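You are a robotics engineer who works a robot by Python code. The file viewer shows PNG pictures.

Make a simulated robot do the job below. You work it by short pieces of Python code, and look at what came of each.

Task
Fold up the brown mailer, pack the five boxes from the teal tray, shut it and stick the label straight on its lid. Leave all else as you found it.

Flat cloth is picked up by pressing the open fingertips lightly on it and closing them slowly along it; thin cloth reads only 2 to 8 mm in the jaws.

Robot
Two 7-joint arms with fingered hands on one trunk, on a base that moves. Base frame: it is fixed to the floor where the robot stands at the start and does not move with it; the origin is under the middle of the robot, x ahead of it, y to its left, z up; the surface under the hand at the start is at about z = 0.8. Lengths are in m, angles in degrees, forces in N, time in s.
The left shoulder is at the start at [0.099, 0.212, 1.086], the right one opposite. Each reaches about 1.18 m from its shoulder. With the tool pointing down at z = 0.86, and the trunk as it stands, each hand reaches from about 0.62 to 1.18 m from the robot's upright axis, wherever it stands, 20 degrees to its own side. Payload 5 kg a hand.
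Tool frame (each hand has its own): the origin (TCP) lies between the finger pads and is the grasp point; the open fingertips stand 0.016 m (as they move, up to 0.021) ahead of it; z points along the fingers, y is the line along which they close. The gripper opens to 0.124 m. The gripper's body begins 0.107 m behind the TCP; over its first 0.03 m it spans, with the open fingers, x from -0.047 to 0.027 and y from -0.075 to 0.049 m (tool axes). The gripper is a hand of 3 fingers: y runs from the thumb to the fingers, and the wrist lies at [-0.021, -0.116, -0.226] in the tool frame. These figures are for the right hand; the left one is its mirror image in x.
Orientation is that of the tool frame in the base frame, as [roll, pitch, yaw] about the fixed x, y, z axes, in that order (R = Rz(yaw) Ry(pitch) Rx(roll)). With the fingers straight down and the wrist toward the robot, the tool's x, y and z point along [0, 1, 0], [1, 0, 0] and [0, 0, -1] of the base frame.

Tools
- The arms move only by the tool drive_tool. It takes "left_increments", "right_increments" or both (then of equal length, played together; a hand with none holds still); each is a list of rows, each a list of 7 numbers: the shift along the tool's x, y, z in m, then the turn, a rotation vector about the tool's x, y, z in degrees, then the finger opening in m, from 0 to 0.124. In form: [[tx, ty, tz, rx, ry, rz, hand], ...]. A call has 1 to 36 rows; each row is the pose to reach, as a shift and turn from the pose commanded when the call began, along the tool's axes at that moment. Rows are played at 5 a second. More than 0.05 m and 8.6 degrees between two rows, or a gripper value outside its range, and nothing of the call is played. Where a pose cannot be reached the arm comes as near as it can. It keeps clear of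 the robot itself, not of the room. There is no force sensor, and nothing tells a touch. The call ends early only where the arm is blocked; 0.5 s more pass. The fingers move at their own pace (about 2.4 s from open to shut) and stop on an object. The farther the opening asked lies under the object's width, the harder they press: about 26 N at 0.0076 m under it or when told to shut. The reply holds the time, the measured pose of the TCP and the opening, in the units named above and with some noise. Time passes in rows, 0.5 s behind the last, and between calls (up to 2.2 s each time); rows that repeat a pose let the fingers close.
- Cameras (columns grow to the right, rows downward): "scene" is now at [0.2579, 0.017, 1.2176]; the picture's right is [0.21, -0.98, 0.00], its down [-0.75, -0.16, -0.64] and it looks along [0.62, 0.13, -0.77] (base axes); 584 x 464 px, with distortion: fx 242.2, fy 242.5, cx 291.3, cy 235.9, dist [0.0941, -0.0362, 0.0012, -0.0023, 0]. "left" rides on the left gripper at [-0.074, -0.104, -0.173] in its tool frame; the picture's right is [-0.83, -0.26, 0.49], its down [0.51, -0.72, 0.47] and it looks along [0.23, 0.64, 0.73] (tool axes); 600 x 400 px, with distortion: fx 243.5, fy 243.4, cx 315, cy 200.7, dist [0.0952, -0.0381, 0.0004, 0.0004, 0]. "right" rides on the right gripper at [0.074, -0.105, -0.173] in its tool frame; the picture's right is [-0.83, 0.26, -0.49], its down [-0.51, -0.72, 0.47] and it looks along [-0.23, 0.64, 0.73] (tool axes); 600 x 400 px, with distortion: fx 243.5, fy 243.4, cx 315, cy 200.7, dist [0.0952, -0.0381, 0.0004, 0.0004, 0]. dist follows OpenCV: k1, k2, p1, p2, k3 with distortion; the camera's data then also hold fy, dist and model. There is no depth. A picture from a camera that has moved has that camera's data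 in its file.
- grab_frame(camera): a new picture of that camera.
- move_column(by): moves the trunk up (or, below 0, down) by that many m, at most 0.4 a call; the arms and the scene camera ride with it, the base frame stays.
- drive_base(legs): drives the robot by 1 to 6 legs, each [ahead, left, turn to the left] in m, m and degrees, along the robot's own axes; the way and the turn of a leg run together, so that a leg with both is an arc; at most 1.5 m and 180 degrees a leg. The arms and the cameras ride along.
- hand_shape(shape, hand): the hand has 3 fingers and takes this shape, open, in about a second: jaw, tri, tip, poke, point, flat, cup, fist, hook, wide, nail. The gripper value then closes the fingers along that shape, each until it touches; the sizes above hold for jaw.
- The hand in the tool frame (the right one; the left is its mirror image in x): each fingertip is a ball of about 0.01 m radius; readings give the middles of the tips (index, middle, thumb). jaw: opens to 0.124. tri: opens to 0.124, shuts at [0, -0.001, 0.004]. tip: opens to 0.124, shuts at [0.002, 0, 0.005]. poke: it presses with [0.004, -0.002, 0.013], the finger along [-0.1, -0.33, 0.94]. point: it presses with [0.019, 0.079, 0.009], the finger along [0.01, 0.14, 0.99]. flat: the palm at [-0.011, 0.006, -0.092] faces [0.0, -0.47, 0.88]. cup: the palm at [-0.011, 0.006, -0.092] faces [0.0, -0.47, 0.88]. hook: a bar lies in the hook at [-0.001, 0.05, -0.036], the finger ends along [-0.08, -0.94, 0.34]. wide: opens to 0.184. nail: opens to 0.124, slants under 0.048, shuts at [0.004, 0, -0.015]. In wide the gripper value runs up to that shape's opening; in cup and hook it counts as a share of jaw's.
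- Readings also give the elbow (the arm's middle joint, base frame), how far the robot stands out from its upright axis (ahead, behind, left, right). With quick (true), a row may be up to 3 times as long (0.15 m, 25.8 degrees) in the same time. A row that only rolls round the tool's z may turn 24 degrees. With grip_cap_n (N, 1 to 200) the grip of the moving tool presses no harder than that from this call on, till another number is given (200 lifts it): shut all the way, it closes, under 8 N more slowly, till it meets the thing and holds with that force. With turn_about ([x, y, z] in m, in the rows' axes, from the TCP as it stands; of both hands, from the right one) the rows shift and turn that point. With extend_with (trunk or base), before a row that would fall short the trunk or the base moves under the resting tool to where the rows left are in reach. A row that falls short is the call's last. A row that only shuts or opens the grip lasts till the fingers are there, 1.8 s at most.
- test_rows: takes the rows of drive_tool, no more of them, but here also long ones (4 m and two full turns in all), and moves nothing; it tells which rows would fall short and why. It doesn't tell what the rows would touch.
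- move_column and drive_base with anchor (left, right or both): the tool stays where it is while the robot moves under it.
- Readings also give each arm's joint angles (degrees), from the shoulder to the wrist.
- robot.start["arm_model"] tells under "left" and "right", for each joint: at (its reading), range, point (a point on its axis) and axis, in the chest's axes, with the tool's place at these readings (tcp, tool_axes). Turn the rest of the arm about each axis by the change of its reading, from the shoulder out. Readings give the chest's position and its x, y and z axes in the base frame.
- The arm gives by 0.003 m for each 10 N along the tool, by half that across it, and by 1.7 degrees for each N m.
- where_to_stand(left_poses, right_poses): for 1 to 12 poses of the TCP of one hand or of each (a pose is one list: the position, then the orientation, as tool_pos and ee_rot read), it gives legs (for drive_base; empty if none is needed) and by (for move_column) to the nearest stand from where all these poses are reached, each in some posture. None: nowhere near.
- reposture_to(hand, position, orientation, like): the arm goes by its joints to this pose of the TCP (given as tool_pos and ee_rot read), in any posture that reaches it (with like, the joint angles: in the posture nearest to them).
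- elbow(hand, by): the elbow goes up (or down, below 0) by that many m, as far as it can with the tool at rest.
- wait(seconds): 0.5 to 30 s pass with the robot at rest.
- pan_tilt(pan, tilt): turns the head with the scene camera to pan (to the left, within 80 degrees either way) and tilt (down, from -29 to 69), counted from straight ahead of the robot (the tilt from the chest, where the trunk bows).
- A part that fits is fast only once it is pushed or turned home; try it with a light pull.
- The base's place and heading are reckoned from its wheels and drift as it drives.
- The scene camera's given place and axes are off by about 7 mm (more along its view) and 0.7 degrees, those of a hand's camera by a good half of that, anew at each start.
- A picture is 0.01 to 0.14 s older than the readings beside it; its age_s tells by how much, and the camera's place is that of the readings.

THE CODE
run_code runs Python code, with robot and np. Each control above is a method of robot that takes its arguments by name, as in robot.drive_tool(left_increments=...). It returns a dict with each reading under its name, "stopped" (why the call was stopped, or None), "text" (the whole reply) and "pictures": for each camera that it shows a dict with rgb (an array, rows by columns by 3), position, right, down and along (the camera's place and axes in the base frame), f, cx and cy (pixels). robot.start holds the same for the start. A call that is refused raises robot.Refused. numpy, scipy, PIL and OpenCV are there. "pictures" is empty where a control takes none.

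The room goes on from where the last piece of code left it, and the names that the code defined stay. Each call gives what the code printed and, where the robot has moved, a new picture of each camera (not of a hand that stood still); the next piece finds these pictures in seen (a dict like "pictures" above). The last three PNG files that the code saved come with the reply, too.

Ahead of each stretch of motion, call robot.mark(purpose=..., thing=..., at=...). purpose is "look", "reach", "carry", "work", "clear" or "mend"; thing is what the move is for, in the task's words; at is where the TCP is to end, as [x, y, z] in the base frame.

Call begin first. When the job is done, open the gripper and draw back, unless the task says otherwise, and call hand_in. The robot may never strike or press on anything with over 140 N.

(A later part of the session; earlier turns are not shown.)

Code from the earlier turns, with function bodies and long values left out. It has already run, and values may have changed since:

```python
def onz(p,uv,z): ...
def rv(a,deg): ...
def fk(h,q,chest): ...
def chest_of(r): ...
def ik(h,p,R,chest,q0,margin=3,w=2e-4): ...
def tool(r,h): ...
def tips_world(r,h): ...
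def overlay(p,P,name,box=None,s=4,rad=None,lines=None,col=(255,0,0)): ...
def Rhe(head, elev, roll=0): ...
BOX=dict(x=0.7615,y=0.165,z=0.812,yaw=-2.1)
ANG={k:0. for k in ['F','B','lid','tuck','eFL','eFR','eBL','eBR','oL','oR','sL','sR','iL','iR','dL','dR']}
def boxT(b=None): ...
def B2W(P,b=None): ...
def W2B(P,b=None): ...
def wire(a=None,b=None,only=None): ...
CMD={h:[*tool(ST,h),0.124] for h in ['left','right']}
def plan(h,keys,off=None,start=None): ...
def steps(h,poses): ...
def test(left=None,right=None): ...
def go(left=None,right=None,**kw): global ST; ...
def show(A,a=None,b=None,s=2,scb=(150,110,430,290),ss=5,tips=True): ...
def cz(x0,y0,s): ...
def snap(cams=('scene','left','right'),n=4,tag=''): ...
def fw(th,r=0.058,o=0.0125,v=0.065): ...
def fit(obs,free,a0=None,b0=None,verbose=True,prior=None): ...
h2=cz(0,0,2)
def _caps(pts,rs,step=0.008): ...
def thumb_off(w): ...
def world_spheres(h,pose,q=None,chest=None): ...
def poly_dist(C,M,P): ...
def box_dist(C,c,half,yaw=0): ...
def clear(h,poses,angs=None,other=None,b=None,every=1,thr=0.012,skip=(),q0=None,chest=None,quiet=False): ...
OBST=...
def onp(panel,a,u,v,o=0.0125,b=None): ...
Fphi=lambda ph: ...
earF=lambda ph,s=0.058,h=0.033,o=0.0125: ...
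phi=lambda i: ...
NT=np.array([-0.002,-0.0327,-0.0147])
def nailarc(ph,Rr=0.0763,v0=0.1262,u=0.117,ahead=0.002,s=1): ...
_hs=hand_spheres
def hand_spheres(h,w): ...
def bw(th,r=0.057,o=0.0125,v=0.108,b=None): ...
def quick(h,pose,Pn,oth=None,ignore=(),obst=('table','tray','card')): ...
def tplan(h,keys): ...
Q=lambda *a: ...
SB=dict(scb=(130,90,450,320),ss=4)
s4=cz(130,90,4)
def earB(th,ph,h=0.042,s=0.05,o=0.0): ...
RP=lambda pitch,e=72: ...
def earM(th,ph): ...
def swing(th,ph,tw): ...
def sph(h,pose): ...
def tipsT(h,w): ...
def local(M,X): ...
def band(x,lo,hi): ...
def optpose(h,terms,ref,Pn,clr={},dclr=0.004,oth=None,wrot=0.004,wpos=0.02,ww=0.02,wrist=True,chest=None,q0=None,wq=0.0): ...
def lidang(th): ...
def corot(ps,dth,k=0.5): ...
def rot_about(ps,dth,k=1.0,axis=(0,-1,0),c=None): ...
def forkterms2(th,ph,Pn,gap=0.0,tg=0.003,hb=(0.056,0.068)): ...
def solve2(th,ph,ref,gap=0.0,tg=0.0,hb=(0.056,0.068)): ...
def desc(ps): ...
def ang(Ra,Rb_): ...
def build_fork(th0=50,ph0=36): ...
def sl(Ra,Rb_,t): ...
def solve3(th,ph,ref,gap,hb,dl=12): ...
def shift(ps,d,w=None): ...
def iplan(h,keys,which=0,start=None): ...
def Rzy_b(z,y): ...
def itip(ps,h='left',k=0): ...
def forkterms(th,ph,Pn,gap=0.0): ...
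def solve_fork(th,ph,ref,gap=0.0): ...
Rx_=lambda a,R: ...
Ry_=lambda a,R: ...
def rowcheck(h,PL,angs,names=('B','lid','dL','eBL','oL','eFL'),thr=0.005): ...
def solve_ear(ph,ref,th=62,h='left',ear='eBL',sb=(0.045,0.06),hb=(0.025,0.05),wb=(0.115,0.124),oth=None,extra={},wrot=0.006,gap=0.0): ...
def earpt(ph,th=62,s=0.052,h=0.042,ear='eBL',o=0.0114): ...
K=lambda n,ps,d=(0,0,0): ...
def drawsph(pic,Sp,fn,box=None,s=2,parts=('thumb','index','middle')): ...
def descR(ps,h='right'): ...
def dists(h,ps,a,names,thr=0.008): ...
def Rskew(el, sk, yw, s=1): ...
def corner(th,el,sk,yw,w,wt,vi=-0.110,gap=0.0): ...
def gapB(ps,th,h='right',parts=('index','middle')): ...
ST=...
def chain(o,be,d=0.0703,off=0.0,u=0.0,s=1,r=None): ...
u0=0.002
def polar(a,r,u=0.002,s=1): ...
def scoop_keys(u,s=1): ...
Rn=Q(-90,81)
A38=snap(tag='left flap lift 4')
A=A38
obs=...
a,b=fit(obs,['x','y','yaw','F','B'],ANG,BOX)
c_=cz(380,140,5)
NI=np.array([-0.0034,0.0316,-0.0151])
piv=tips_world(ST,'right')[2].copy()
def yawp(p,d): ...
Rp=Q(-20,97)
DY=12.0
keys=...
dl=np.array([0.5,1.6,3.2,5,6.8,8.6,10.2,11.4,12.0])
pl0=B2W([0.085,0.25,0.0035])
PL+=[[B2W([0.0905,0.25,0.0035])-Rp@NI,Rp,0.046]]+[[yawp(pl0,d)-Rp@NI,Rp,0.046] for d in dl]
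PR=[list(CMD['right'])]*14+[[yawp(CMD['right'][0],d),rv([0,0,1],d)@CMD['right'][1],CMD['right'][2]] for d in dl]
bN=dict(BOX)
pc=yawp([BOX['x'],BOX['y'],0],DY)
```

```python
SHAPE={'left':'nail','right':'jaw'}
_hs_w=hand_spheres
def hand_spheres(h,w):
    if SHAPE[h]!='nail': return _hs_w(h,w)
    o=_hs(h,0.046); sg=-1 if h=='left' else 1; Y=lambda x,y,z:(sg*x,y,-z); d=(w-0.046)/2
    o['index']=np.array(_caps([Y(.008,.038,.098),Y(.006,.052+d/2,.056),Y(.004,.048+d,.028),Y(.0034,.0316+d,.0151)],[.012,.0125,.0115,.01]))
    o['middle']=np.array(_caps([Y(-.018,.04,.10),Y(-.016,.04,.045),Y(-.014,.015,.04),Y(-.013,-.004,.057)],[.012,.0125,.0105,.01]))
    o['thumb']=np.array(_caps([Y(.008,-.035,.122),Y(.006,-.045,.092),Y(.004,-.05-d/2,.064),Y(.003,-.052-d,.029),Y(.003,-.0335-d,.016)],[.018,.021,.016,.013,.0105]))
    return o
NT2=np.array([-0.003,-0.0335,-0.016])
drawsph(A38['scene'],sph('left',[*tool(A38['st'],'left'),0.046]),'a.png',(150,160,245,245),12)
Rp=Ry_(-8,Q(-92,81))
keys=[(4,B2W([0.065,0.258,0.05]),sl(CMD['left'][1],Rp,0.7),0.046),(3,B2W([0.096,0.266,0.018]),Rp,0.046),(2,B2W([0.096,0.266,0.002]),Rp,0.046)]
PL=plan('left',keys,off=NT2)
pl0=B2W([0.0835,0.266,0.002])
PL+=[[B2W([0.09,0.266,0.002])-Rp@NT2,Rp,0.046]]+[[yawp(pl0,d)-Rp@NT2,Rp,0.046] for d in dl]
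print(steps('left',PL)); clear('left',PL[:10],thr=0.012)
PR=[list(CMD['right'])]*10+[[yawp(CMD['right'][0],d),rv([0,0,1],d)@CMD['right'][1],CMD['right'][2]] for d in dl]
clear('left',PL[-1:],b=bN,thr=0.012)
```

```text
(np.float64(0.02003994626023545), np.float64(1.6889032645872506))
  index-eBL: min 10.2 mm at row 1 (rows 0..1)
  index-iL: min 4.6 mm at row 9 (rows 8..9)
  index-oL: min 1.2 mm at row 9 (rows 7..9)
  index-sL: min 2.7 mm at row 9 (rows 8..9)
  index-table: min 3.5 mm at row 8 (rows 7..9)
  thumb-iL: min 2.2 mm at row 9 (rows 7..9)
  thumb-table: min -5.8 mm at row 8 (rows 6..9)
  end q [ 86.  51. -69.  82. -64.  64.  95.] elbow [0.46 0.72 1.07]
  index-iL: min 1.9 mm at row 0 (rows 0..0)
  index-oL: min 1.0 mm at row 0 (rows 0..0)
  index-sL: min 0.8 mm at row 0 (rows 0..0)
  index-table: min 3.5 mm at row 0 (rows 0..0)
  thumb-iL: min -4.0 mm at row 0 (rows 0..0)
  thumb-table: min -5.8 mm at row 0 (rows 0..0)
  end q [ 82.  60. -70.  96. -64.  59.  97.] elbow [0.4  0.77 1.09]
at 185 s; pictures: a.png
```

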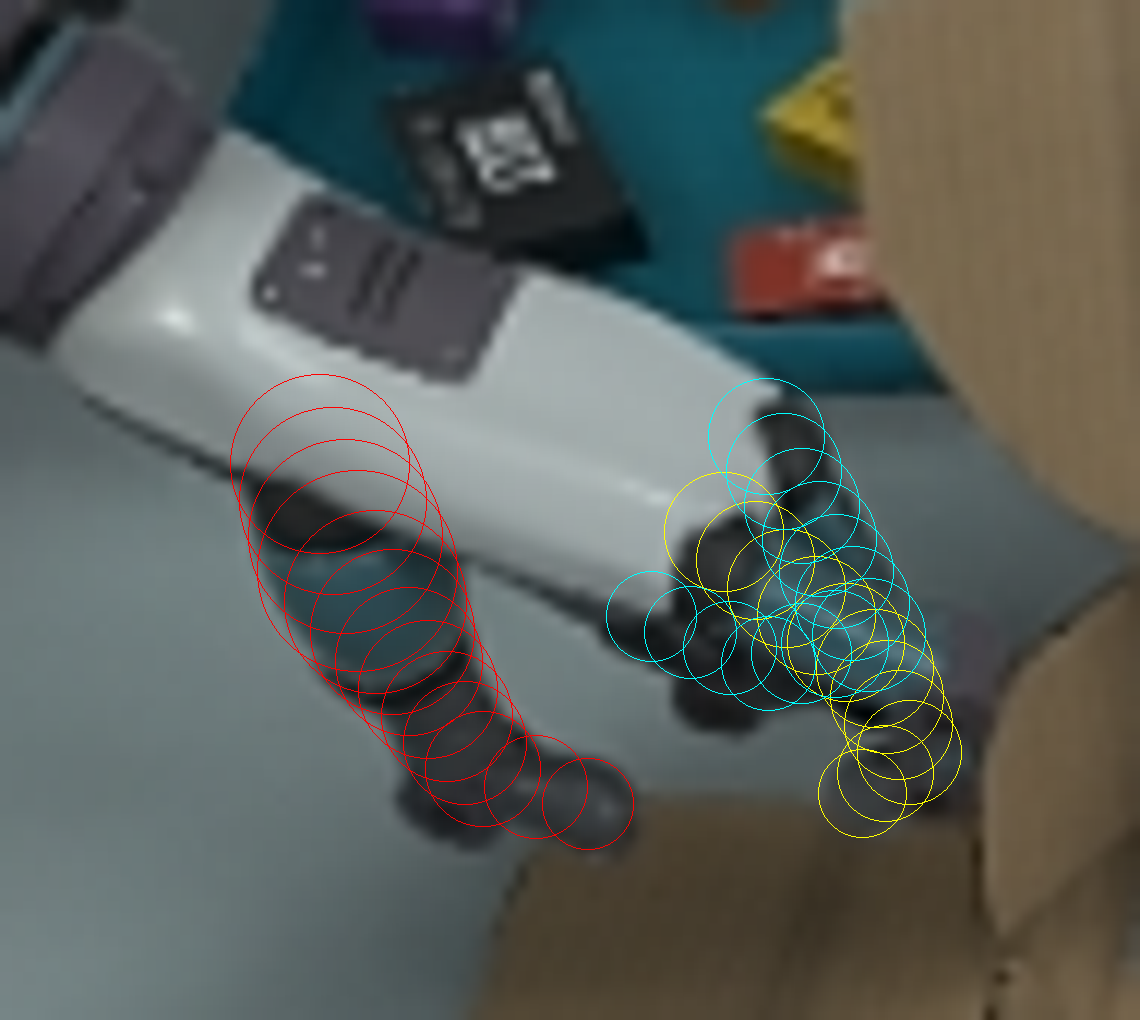

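```python
def hand_spheres(h,w):
    if SHAPE[h]!='nail': return _hs_w(h,w)
    o=_hs(h,0.046); sg=-1 if h=='left' else 1; Y=lambda x,y,z:(sg*x,y,-z); d=(w-0.046)/2
    o['index']=np.array(_caps([Y(.008,.038,.098),Y(.006,.064+d/2,.058),Y(.004,.052+d,.027),Y(.0034,.0316+d,.0151)],[.012,.0125,.0115,.01]))
    o['middle']=np.array(_caps([Y(-.018,.04,.10),Y(-.016,.045,.045),Y(-.014,.015,.035),Y(-.013,-.004,.057)],[.012,.0125,.0105,.01]))
    o['thumb']=np.array(_caps([Y(.008,-.035,.122),Y(.006,-.045,.092),Y(.004,-.051-d/2,.064),Y(.003,-.057-d,.027),Y(.003,-.0335-d,.016)],[.018,.021,.016,.013,.0105]))
    return o
robot.mark(purpose='mend',thing='brown mailer: turn it so the left side flap overhangs the bench edge',at=[float(x) for x in PL[-1][0]])
r=go(left=PL,right=PR)
A39=snap(tag='turned for overhang'); show(A39,None,bN,**SB)
```

```text
left pos [0.7715 0.413  0.7995] err mm [3.1 1.2 5. ] rot err [ 0.3  0.2 -0.1] w 0.0454 nail q [ 82.  60. -69.  95. -64.  59.  98.] elb [0.4  0.77 1.08]
right pos [0.8049 0.0767 0.8232] err mm [-0.1  1.   4.1] rot err [ 0.7  0.7 -0.3] w 0.0825 jaw q [ 47.  47. -39. 111.  46. -25.  58.] elb [ 0.32 -0.38  0.92]
t 189.5 stopped None
["left joints allow a turn about the tool's z of: [310.0, -50.0]", "right joints allow a turn about the tool's z of: [140.0, -10.0]"]
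at 190 s; pictures: scene, right, left, a.png, b.png, c.png
```

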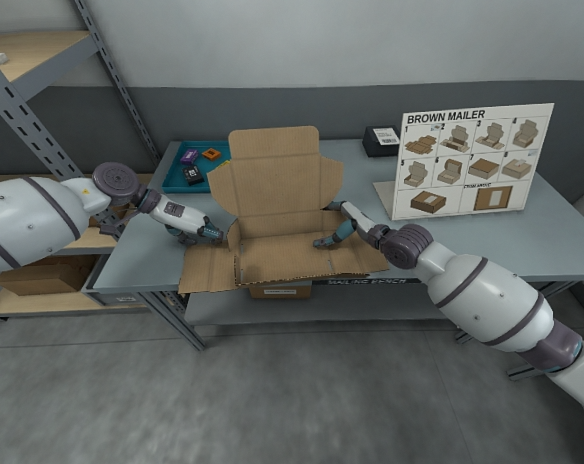

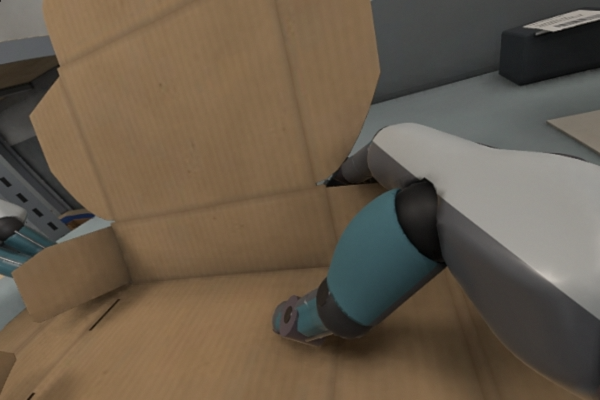

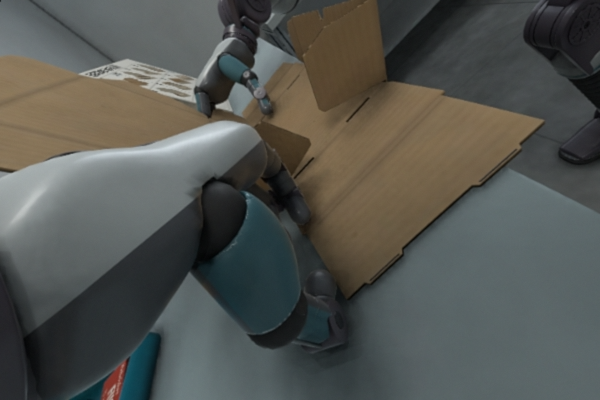

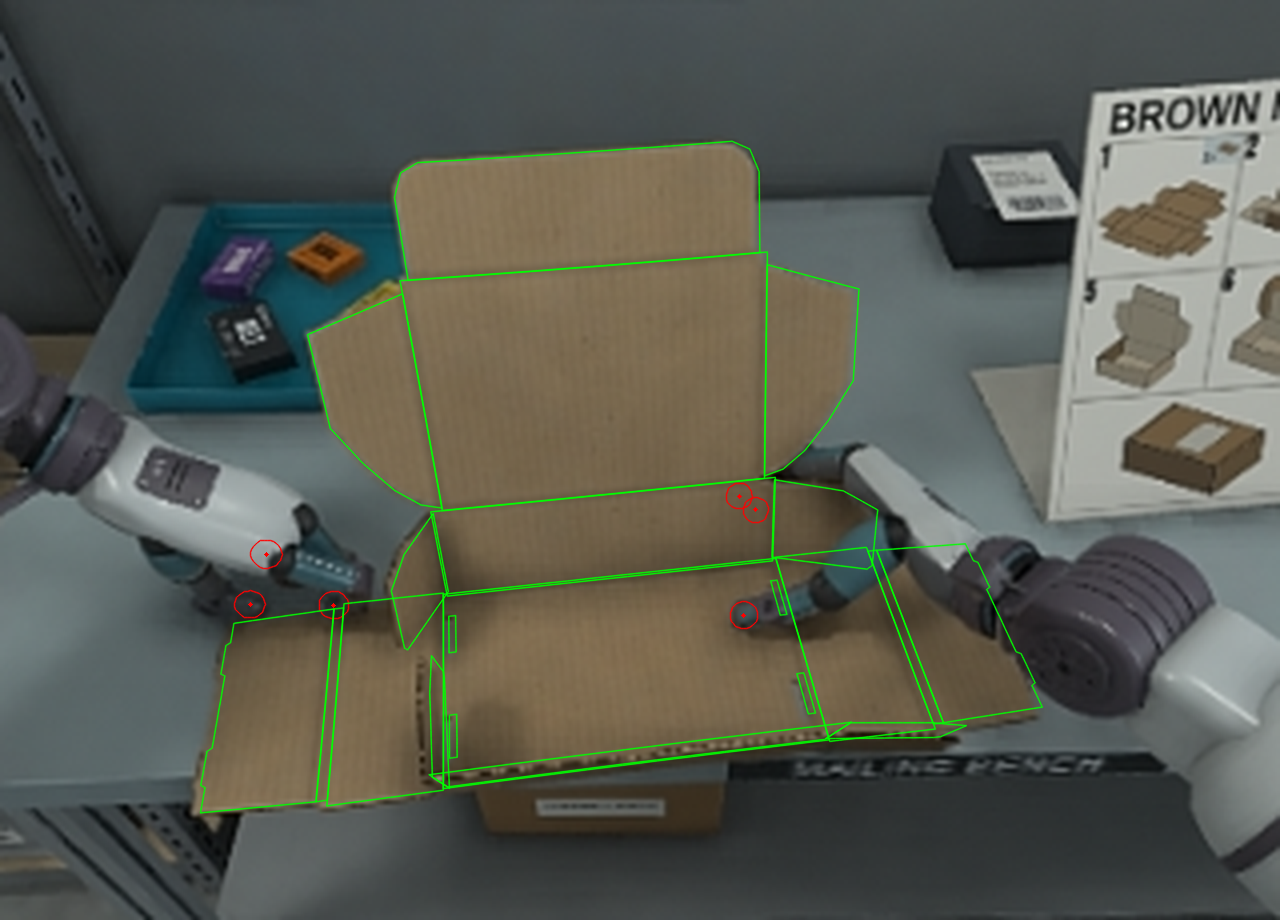

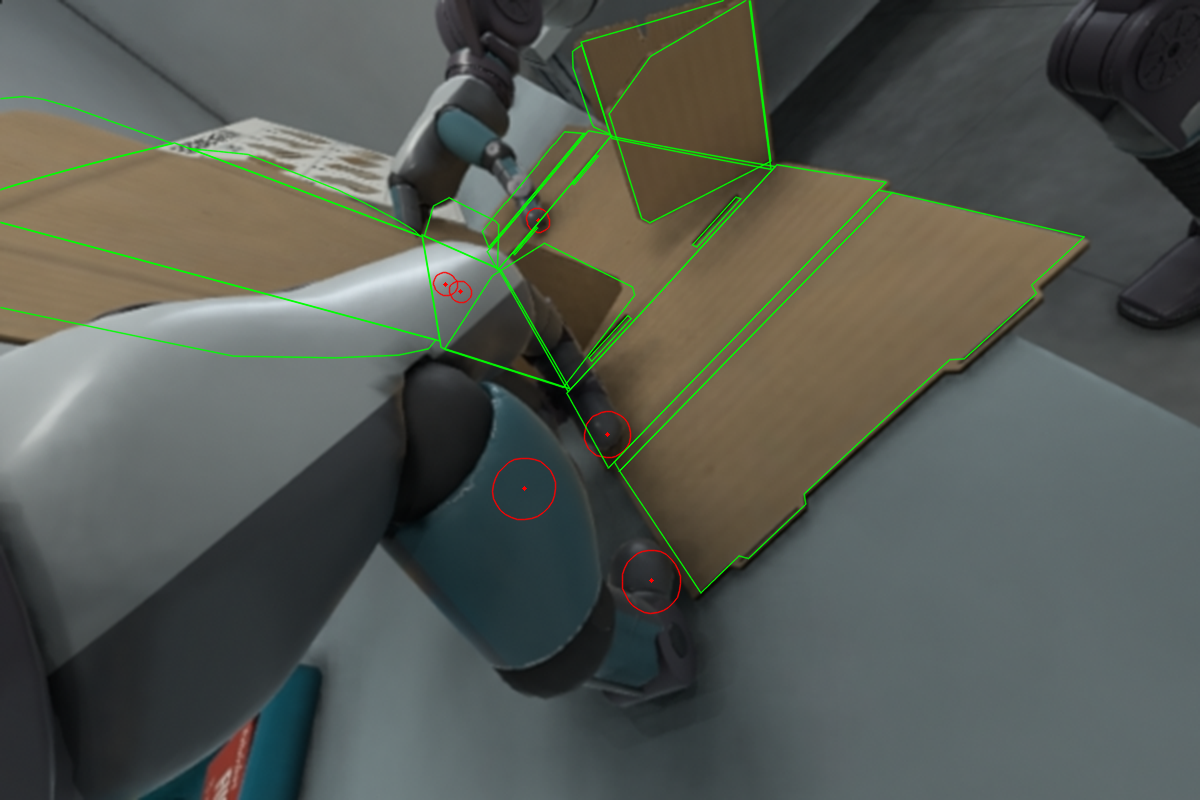

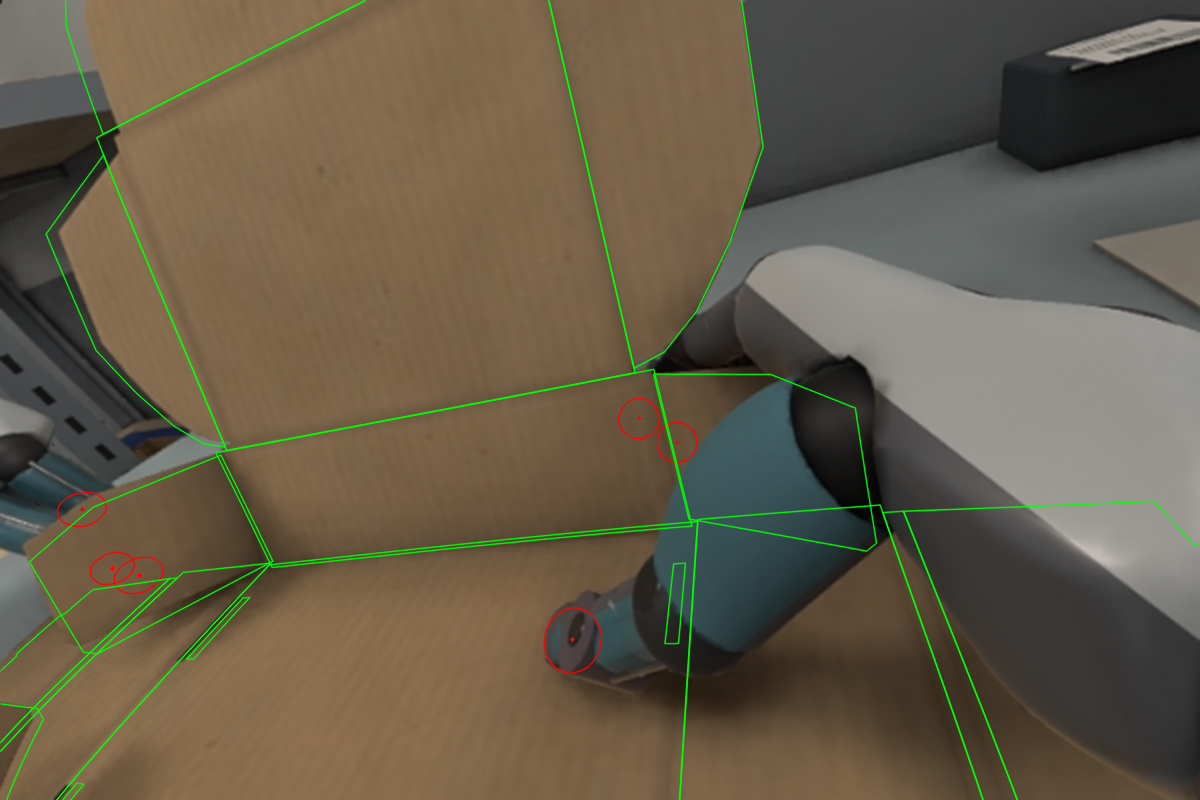

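```python
A=A39
obs=[(A['scene'],'iL',(-.0757,.2793),s4(193,811)),(A['scene'],'lid',(.315,.118),s4(402,279)),(A['scene'],'lid',(.315,-.118),s4(762,254)),
(A['left'],'iL',(-.0757,.2793),h2(1088,240)),(A['left'],'oL',(-.083,.202),h2(888,182)),(A['left'],'iL',(.0757,.2793),h2(697,597)),(A['left'],'iL',(-.029,.2793),h2(946,368)),(A['left'],'eFL',(-.087,.2025),h2(643,221)),(A['left'],'floor',(-.0433,.1225),h2(716,219)),
(A['right'],'floor',(.0433,.1225),h2(209,629)),(A['right'],'B',(.155,-.1262),h2(652,372)),(A['right'],'lid',(.315,.118),h2(118,131))]
a,b=fit(obs,['x','y','yaw','F','B'],ANG,bN)
BOX.update(x=float(b['x']),y=float(b['y']),yaw=float(b['yaw'])); ANG.update(B=float(a['B'])); Bm=boxT()[:3,:3]
print([onz(A['left'],h2(*uv),0.8).round(4).tolist() for uv in [(1018,338),(1190,423)]],B2W([[-0.077,0.25,0],[-0.0757,0.279,0]]).round(4))
def onflap(o_,be,d,u,s=1): return chain(o_,be,d,0.0108,u,s)
uh=-0.068
keys=[(2,B2W([0.088,0.272,0.022]),Rp,0.046),(5,B2W([-0.03,0.285,0.04]),Q(-72,72),0.046),(4,B2W([-0.097,0.277,0.015]),Q(-50,62),0.046),(3,B2W([-0.094,0.274,-0.0165]),Q(-48,60),0.046),(3,B2W([uh,0.25,-0.0165]),Q(-48,60),0.046)]
n0=sum(k[0] for k in keys)
seq=[(2,3,-48,60,uh),(5,8,-48,60,uh),(9,15,-50,60,uh+.001),(14,23,-55,58,uh+.003),(19,32,-61,56,uh+.007),(24,41,-68,54,uh+.013),(29,50,-75,52,uh+.02),(34,59,-81,50,uh+.027),(38,68,-86,48,uh+.033),(42,77,-89,46,uh+.037),(45,86,-90,45,uh+.04)]
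for o_,be,hd,el,u in seq: keys.append((1,onflap(o_,be,0.043+0.005*min(1,be/30),u),Q(hd,el),0.046))
PL=plan('left',keys,off=NT2); print(steps('left',PL))
def fl(i):
    if i<n0: return dict(oL=0,sL=0,iL=0)
    o_,be=seq[i-n0][:2]; return dict(oL=o_,sL=be/2,iL=be/2)
rowcheck('left',PL,fl,names=('iL','sL','oL','eFL','eBL','F','dL'),thr=0.006)
q=clear('left',PL,fl,thr=0.012,skip=('iL','sL','oL')); test(PL)
```

```text
{'x': (np.float64(0.7173), np.float64(0.8)), 'y': (np.float64(0.174), np.float64(0.4)), 'yaw': (np.float64(6.6593), np.float64(0.2)), 'F': (np.float64(67.2), np.float64(0.8)), 'B': (np.float64(70.9), np.float64(0.2))}
res [0.9 0.4 1.3 1.5 1.  0.4 2.2 0.5 1.7 4.3 0.9 4.8]
[[0.6394, 0.4519, 0.8], [0.6382, 0.4924, 0.8]] [[0.6119 0.4133 0.8027]
 [0.6098 0.4423 0.8027]]
(np.float64(0.02664817720095367), np.float64(8.643993590625671))
0 {'oL': 0, 'sL': 0, 'iL': 0} th [ 0.092  0.265 -0.006] ix [0.067 0.204 0.002] {}
1 {'oL': 0, 'sL': 0, 'iL': 0} th [0.093 0.268 0.003] ix [0.068 0.206 0.011] {}
2 {'oL': 0, 'sL': 0, 'iL': 0} th [0.084 0.269 0.008] ix [0.062 0.206 0.017] {}
3 {'oL': 0, 'sL': 0, 'iL': 0} th [0.06  0.271 0.013] ix [0.045 0.207 0.025] {}
4 {'oL': 0, 'sL': 0, 'iL': 0} th [0.03  0.274 0.017] ix [0.024 0.209 0.032] {}
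5 {'oL': 0, 'sL': 0, 'iL': 0} th [-0.001  0.278  0.02 ] ix [0.003 0.213 0.037] {}
6 {'oL': 0, 'sL': 0, 'iL': 0} th [-0.025  0.28   0.021] ix [-0.014  0.217  0.041] {}
7 {'oL': 0, 'sL': 0, 'iL': 0} th [-0.046  0.28   0.019] ix [-0.028  0.22   0.041] {}
8 {'oL': 0, 'sL': 0, 'iL': 0} th [-0.066  0.277  0.013] ix [-0.042  0.221  0.039] {}
9 {'oL': 0, 'sL': 0, 'iL': 0} th [-0.082  0.274  0.005] ix [-0.053  0.221  0.034] {}
10 {'oL': 0, 'sL': 0, 'iL': 0} th [-0.089  0.272 -0.003] ix [-0.057  0.221  0.028] {}
11 {'oL': 0, 'sL': 0, 'iL': 0} th [-0.088  0.271 -0.014] ix [-0.056  0.221  0.017] {}
12 {'oL': 0, 'sL': 0, 'iL': 0} th [-0.087  0.27  -0.027] ix [-0.055  0.221  0.005] {}
13 {'oL': 0, 'sL': 0, 'iL': 0} th [-0.085  0.268 -0.034] ix [-0.053  0.22  -0.001] {'in-iL': 5}
14 {'oL': 0, 'sL': 0, 'iL': 0} th [-0.077  0.261 -0.034] ix [-0.045  0.213 -0.001] {'in-iL': 5}
15 {'oL': 0, 'sL': 0, 'iL': 0} th [-0.065  0.25  -0.034] ix [-0.033  0.202 -0.001] {'in-iL': 5, 'in-sL': 6, 'th-iL': 3}
16 {'oL': 0, 'sL': 0, 'iL': 0} th [-0.059  0.244 -0.034] ix [-0.027  0.196 -0.001] {'in-iL': 5, 'in-sL': 5, 'th-iL': -2}
17 {'oL': 2, 'sL': 2, 'iL': 2} th [-0.059  0.248 -0.023] ix [-0.027  0.199  0.01 ] {'th-iL': -2}
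18 {'oL': 5, 'sL': 4, 'iL': 4} th [-0.059  0.249 -0.012] ix [-0.027  0.2    0.021] {'th-iL': -1}
19 {'oL': 9, 'sL': 8, 'iL': 8} th [-0.058  0.248  0.003] ix [-0.028  0.198  0.036] {'th-iL': -1}
20 {'oL': 14, 'sL': 12, 'iL': 12} th [-0.056  0.243  0.022] ix [-0.031  0.192  0.056] {'th-iL': -1}
21 {'oL': 19, 'sL': 16, 'iL': 16} th [-0.053  0.234  0.04 ] ix [-0.034  0.181  0.077] {'th-iL': -1}
22 {'oL': 24, 'sL': 20, 'iL': 20} th [-0.048  0.221  0.056] ix [-0.035  0.168  0.094] {'th-iL': -1}
23 {'oL': 29, 'sL': 25, 'iL': 25} th [-0.042  0.205  0.069] ix [-0.036  0.152  0.109] {'th-iL': -1}
24 {'oL': 34, 'sL': 30, 'iL': 30} th [-0.036  0.189  0.079] ix [-0.036  0.137  0.121] {'th-iL': -1}
25 {'oL': 38, 'sL': 34, 'iL': 34} th [-0.031  0.173  0.085] ix [-0.036  0.122  0.128] {'th-iL': -1}
26 {'oL': 42, 'sL': 38, 'iL': 38} th [-0.028  0.157  0.087] ix [-0.035  0.108  0.133] {'th-iL': -1}
27 {'oL': 45, 'sL': 43, 'iL': 43} th [-0.025  0.143  0.087] ix [-0.033  0.096  0.133] {'th-iL': -1}
  ik short 21 0.001 3.0 [ 133.   80. -144.  128. -104.  -12.  169.]
  ik short 22 0.003 8.2 [ 135.   79. -144.  129. -105.  -12.  169.]
  ik short 23 0.005 13.2 [ 136.   77. -144.  129. -107.  -13.  169.]
  ik short 24 0.006 17.3 [ 136.   74. -144.  129. -108.  -16.  169.]
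  ik short 25 0.007 20.5 [ 136.   72. -144.  128. -109.  -19.  169.]
  ik short 26 0.008 22.1 [ 135.   69. -144.  127. -110.  -23.  169.]
  ik short 27 0.008 21.9 [ 134.   67. -144.  126. -110.  -25.  169.]
  index-table: min 8.0 mm at row 16 (rows 13..16)
  thumb-table: min 3.7 mm at row 16 (rows 0..18)
  end q [ 134.   67. -144.  126. -110.  -25.  169.] elbow [0.38 0.8  1.26]
left 28 rows, max step [0.027 8.644]
every row is in reach
left fingertips at the last pose, as now bent (base frame): [[0.678, 0.281, 0.95], [0.688, 0.338, 0.954], [0.672, 0.328, 0.904]]
at 190 s; pictures: scene
```

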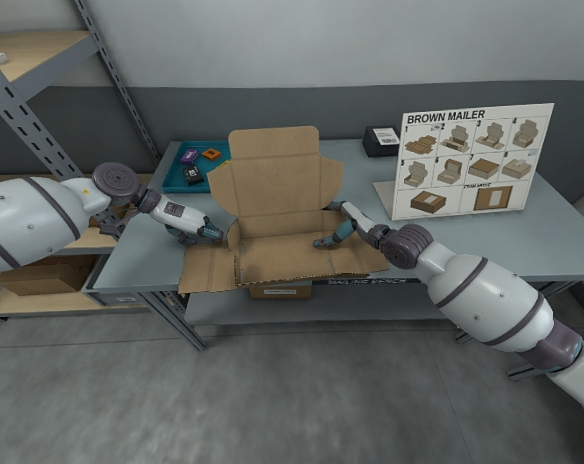

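```python
_tipsT=tipsT
def tipsT(h,w):
    if SHAPE[h]=='nail':
        sg=-1 if h=='left' else 1; d=(w-0.046)/2
        return np.array([[sg*.0034,.0316+d,-.0151],[-sg*.013,-.004,-.057],[sg*.003,-.0335-d,-.016]])
    return _tipsT(h,w)
def qpath(h,PL,every=3):
    q=np.array(ST[h+'_joint angles']); ch=chest_of(ST)
    for i,ps in enumerate(PL):
        q,e,ea=ik(h,ps[0],ps[1],ch,q)
        if i%every==0 or i==len(PL)-1: print('  ',i,np.round(q),fk(h,q,ch)[2][3].round(2),'' if ea<0.5 else 'SHORT')
uh=-0.067; H0=-82
keys=[(2,B2W([0.088,0.274,0.022]),Rp,0.046),(4,B2W([-0.02,0.298,0.035]),Q(-88,72),0.046),(3,B2W([-0.072,0.304,0.012]),Q(H0,62),0.046),(3,B2W([-0.072,0.302,-0.0165]),Q(H0,60),0.046),(3,B2W([uh,0.265,-0.0165]),Q(H0,60),0.046)]
n0=sum(k[0] for k in keys)
seq=[(2,3,H0,60,uh,.055),(5,8,H0,60,uh,.054),(9,15,H0,59,uh+.002,.053),(14,23,H0-1,58,uh+.006,.052),(19,32,H0-2,56,uh+.012,.051),(24,41,H0-4,54,uh+.018,.05),(29,50,H0-5,52,uh+.024,.049),(34,59,H0-6,50,uh+.03,.048),(38,68,H0-7,48,uh+.035,.048),(42,77,-90,46,uh+.038,.048),(45,86,-90,45,uh+.04,.048)]
for o_,be,hd,el,u,d in seq: keys.append((1,onflap(o_,be,d,u),Q(hd,el),0.046))
PL=plan('left',keys,off=NT2); print(steps('left',PL))
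rowcheck('left',PL,fl,names=('iL','sL','oL','eFL','eBL','F','dL'),thr=0.006)
q=clear('left',PL,fl,thr=0.012,skip=('iL','sL','oL')); qpath('left',PL)
print([round(float(OBST['table'](sph('left',ps)['thumb'][:,:3]).min()-0.0125)*1e3) for ps in PL[5:18]])
```

```text
(np.float64(0.034194771564203315), np.float64(6.338685844643844))
0 {'oL': 0, 'sL': 0, 'iL': 0} th [0.087 0.27  0.014] ix [0.071 0.208 0.023] {}
1 {'oL': 0, 'sL': 0, 'iL': 0} th [0.088 0.274 0.022] ix [0.072 0.212 0.031] {}
2 {'oL': 0, 'sL': 0, 'iL': 0} th [0.075 0.279 0.027] ix [0.061 0.217 0.037] {}
3 {'oL': 0, 'sL': 0, 'iL': 0} th [0.045 0.287 0.031] ix [0.036 0.223 0.044] {}
4 {'oL': 0, 'sL': 0, 'iL': 0} th [0.009 0.294 0.034] ix [0.006 0.231 0.05 ] {}
5 {'oL': 0, 'sL': 0, 'iL': 0} th [-0.02   0.298  0.035] ix [-0.018  0.236  0.054] {}
6 {'oL': 0, 'sL': 0, 'iL': 0} th [-0.043  0.301  0.031] ix [-0.038  0.24   0.054] {}
7 {'oL': 0, 'sL': 0, 'iL': 0} th [-0.063  0.303  0.022] ix [-0.056  0.244  0.049] {}
8 {'oL': 0, 'sL': 0, 'iL': 0} th [-0.072  0.304  0.012] ix [-0.064  0.247  0.042] {}
9 {'oL': 0, 'sL': 0, 'iL': 0} th [-0.072  0.304  0.001] ix [-0.064  0.247  0.032] {}
10 {'oL': 0, 'sL': 0, 'iL': 0} th [-0.072  0.303 -0.011] ix [-0.064  0.247  0.021] {}
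11 {'oL': 0, 'sL': 0, 'iL': 0} th [-0.072  0.302 -0.016] ix [-0.064  0.246  0.015] {'in-iL': 5}
12 {'oL': 0, 'sL': 0, 'iL': 0} th [-0.071  0.292 -0.017] ix [-0.063  0.236  0.015] {'in-iL': 5}
13 {'oL': 0, 'sL': 0, 'iL': 0} th [-0.068  0.275 -0.017] ix [-0.061  0.218  0.015] {'in-iL': 5, 'th-iL': 3}
14 {'oL': 0, 'sL': 0, 'iL': 0} th [-0.067  0.265 -0.016] ix [-0.059  0.209  0.015] {'in-iL': 5, 'in-sL': 5, 'th-iL': 2}
15 {'oL': 2, 'sL': 2, 'iL': 2} th [-0.067  0.265 -0.004] ix [-0.059  0.208  0.027] {'th-iL': -1}
16 {'oL': 5, 'sL': 4, 'iL': 4} th [-0.067  0.264  0.008] ix [-0.059  0.207  0.039] {'th-iL': -1}
17 {'oL': 9, 'sL': 8, 'iL': 8} th [-0.065  0.261  0.024] ix [-0.058  0.205  0.056] {'th-iL': -1}
18 {'oL': 14, 'sL': 12, 'iL': 12} th [-0.061  0.254  0.042] ix [-0.055  0.199  0.076] {'th-iL': -1}
19 {'oL': 19, 'sL': 16, 'iL': 16} th [-0.055  0.244  0.059] ix [-0.05   0.19   0.095] {'th-iL': -1}
20 {'oL': 24, 'sL': 20, 'iL': 20} th [-0.049  0.232  0.074] ix [-0.046  0.179  0.111] {'th-iL': -1}
21 {'oL': 29, 'sL': 25, 'iL': 25} th [-0.043  0.217  0.086] ix [-0.041  0.165  0.125] {'th-iL': -1}
22 {'oL': 34, 'sL': 30, 'iL': 30} th [-0.037  0.201  0.094] ix [-0.036  0.15   0.135] {'th-iL': -1}
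23 {'oL': 38, 'sL': 34, 'iL': 34} th [-0.032  0.186  0.099] ix [-0.032  0.137  0.142] {'th-iL': -1}
24 {'oL': 42, 'sL': 38, 'iL': 38} th [-0.029  0.171  0.102] ix [-0.029  0.123  0.146] {'th-iL': -1}
25 {'oL': 45, 'sL': 43, 'iL': 43} th [-0.027  0.158  0.101] ix [-0.027  0.111  0.146] {'th-iL': -1}
  index-table: min 8.0 mm at row 14 (rows 11..14)
  thumb-table: min 4.1 mm at row 15 (rows 0..16)
  end q [ 68.  67. -61. 112. -24.  41.  85.] elbow [0.33 0.8  1.08]
   0 [ 82.  60. -69.  95. -64.  60.  97.] [0.4  0.77 1.09] 
   3 [ 80.  67. -68. 101. -60.  56. 102.] [0.36 0.8  1.11] 
   6 [ 70.  78. -67. 112. -45.  42.  98.] [0.27 0.83 1.15] 
   9 [ 61.  80. -65. 113. -28.  37.  79.] [0.25 0.84 1.15] 
   12 [ 60.  78. -66. 111. -27.  36.  77.] [0.26 0.83 1.13] 
   15 [ 63.  77. -67. 113. -31.  33.  82.] [0.27 0.83 1.13] 
   18 [ 65.  78. -65. 116. -30.  35.  86.] [0.27 0.83 1.14] 
   21 [ 68.  74. -63. 114. -27.  39.  86.] [0.29 0.82 1.12] 
   24 [ 69.  68. -61. 112. -24.  41.  85.] [0.32 0.81 1.09] 
   25 [ 68.  67. -61. 112. -24.  41.  85.] [0.33 0.8  1.08] 
[25, 21, 16, 15, 11, 11, 11, 9, 4, 2, 2, 5, 17]
at 190 s; pictures: none, as the robot has not moved
```

```python
PLall=PL
robot.mark(purpose='work',thing='brown mailer: lift the left side flap from under its overhang',at=[float(x) for x in PL[-1][0]])
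r=go(left=PLall[:20])
A40=snap(tag='hook lift'); show(A40,dict(oL=19,sL=16,iL=16),BOX,**SB)
```

```text
left pos [0.6456 0.3767 0.8683] err mm [0.2 1.7 0.9] rot err [0.1 0.1 0. ] w 0.0454 nail q [ 66.  77. -64. 116. -29.  37.  86.] elb [0.27 0.83 1.14]
right pos [0.8072 0.077  0.824 ] err mm [2.2 1.3 4.9] rot err [ 0.8  0.8 -0.3] w 0.0825 jaw q [ 47.  47. -40. 111.  46. -24.  59.] elb [ 0.31 -0.38  0.92]
t 194.1 stopped None
["left joints allow a turn about the tool's z of: [310.0, -40.0]"]
at 194 s; pictures: scene, left, a.png, b.png, c.png
```

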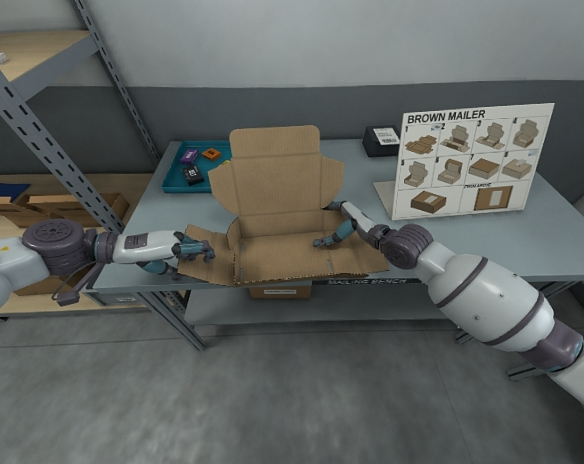

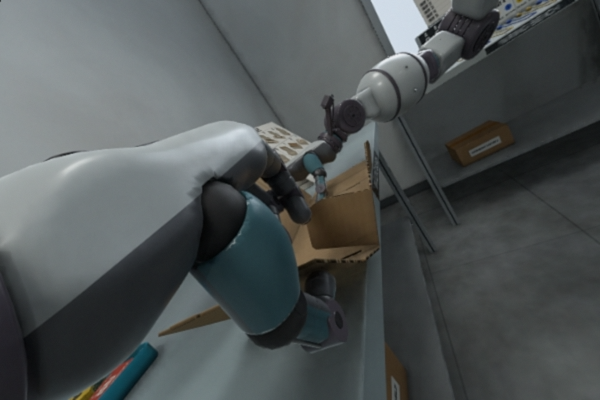

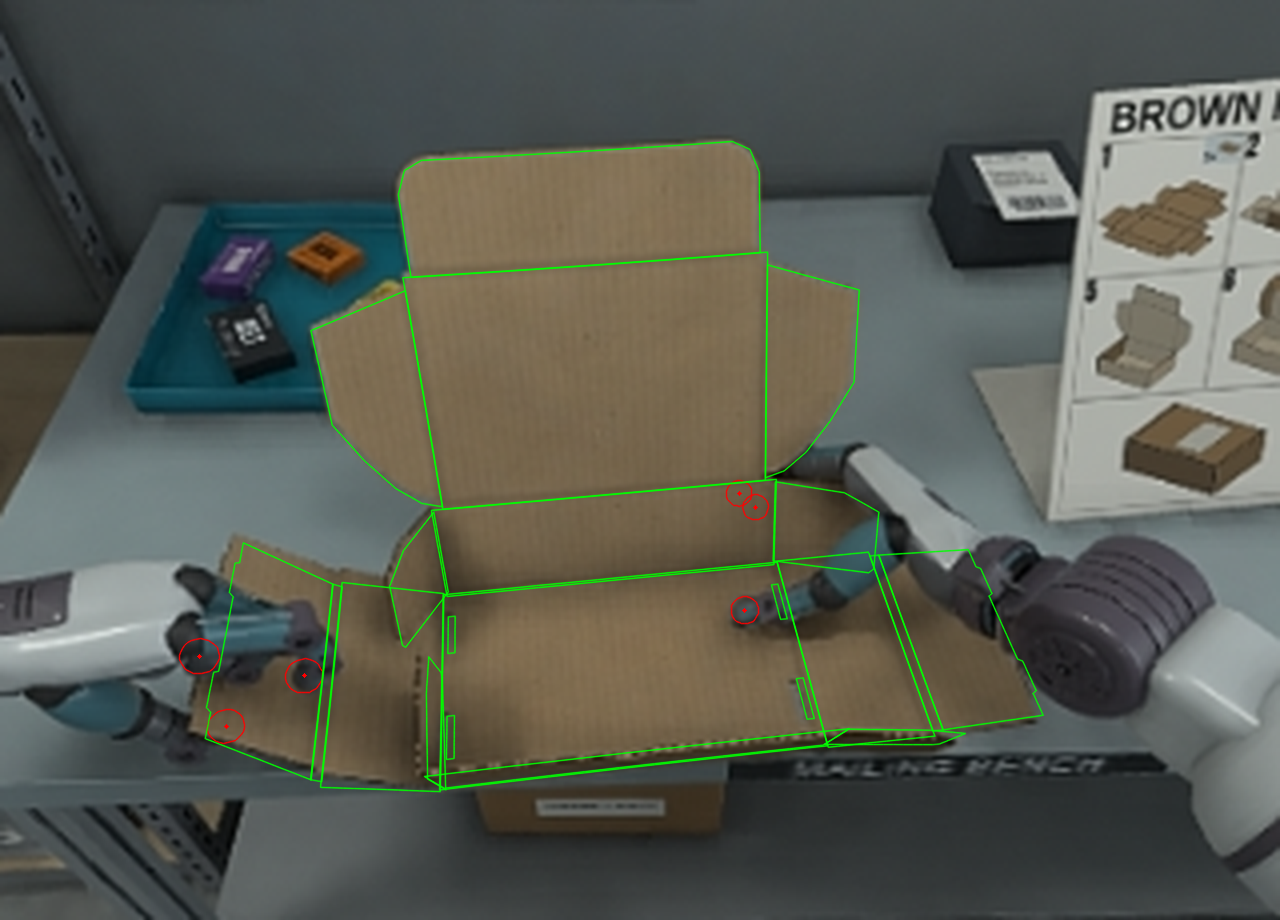

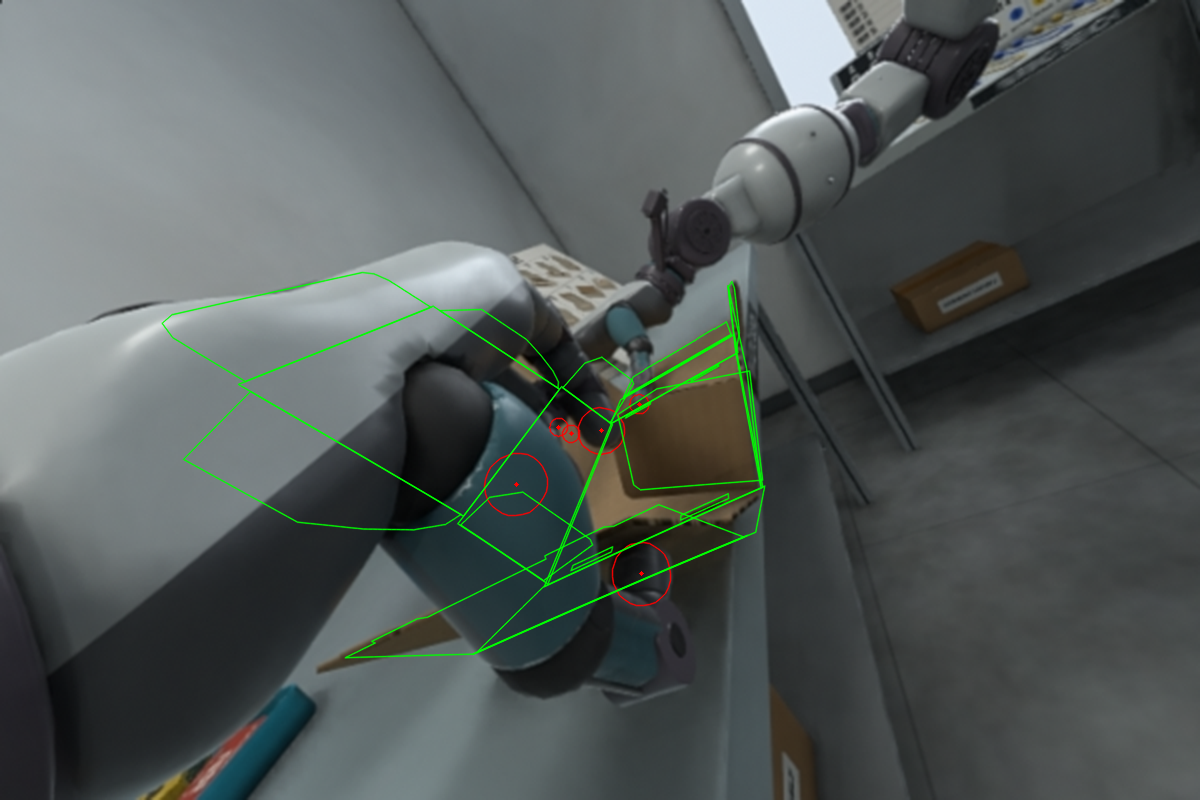

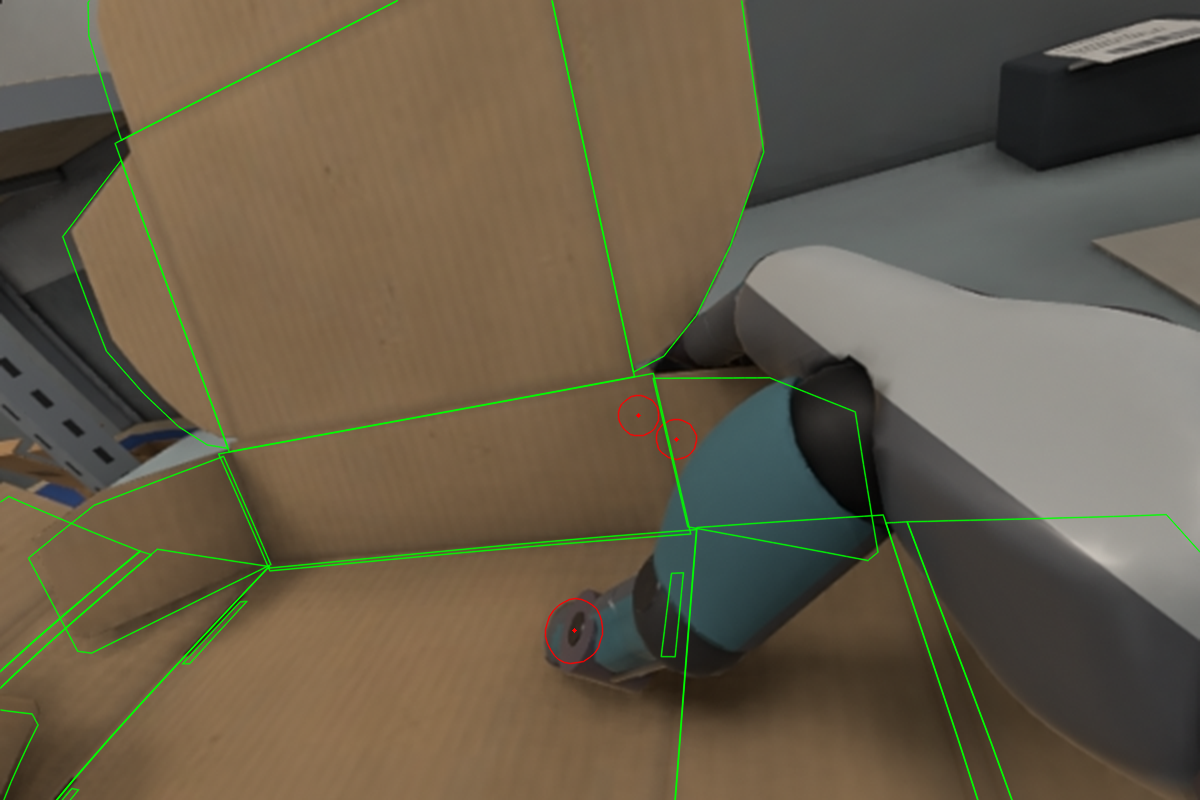

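```python
r=go(left=PLall[20:])
A41=snap(tag='curled'); show(A41,dict(oL=48,sL=40,iL=40),BOX,**SB)
```

```text
left pos [0.6792 0.2964 0.919 ] err mm [-0.1  3.5  3.4] rot err [0.4 0.  0.4] w 0.0474 nail q [ 68.  67. -60. 112. -25.  41.  86.] elb [0.33 0.8  1.08]
right pos [0.8071 0.0768 0.8241] err mm [2.1 1.1 5. ] rot err [ 0.9  0.7 -0.6] w 0.0823 jaw q [ 47.  47. -40. 111.  46. -24.  59.] elb [ 0.31 -0.38  0.92]
t 195.9 stopped None
["left joints allow a turn about the tool's z of: [360.0, -250.0]"]
at 196 s; pictures: scene, left, a.png, b.png, c.png
```

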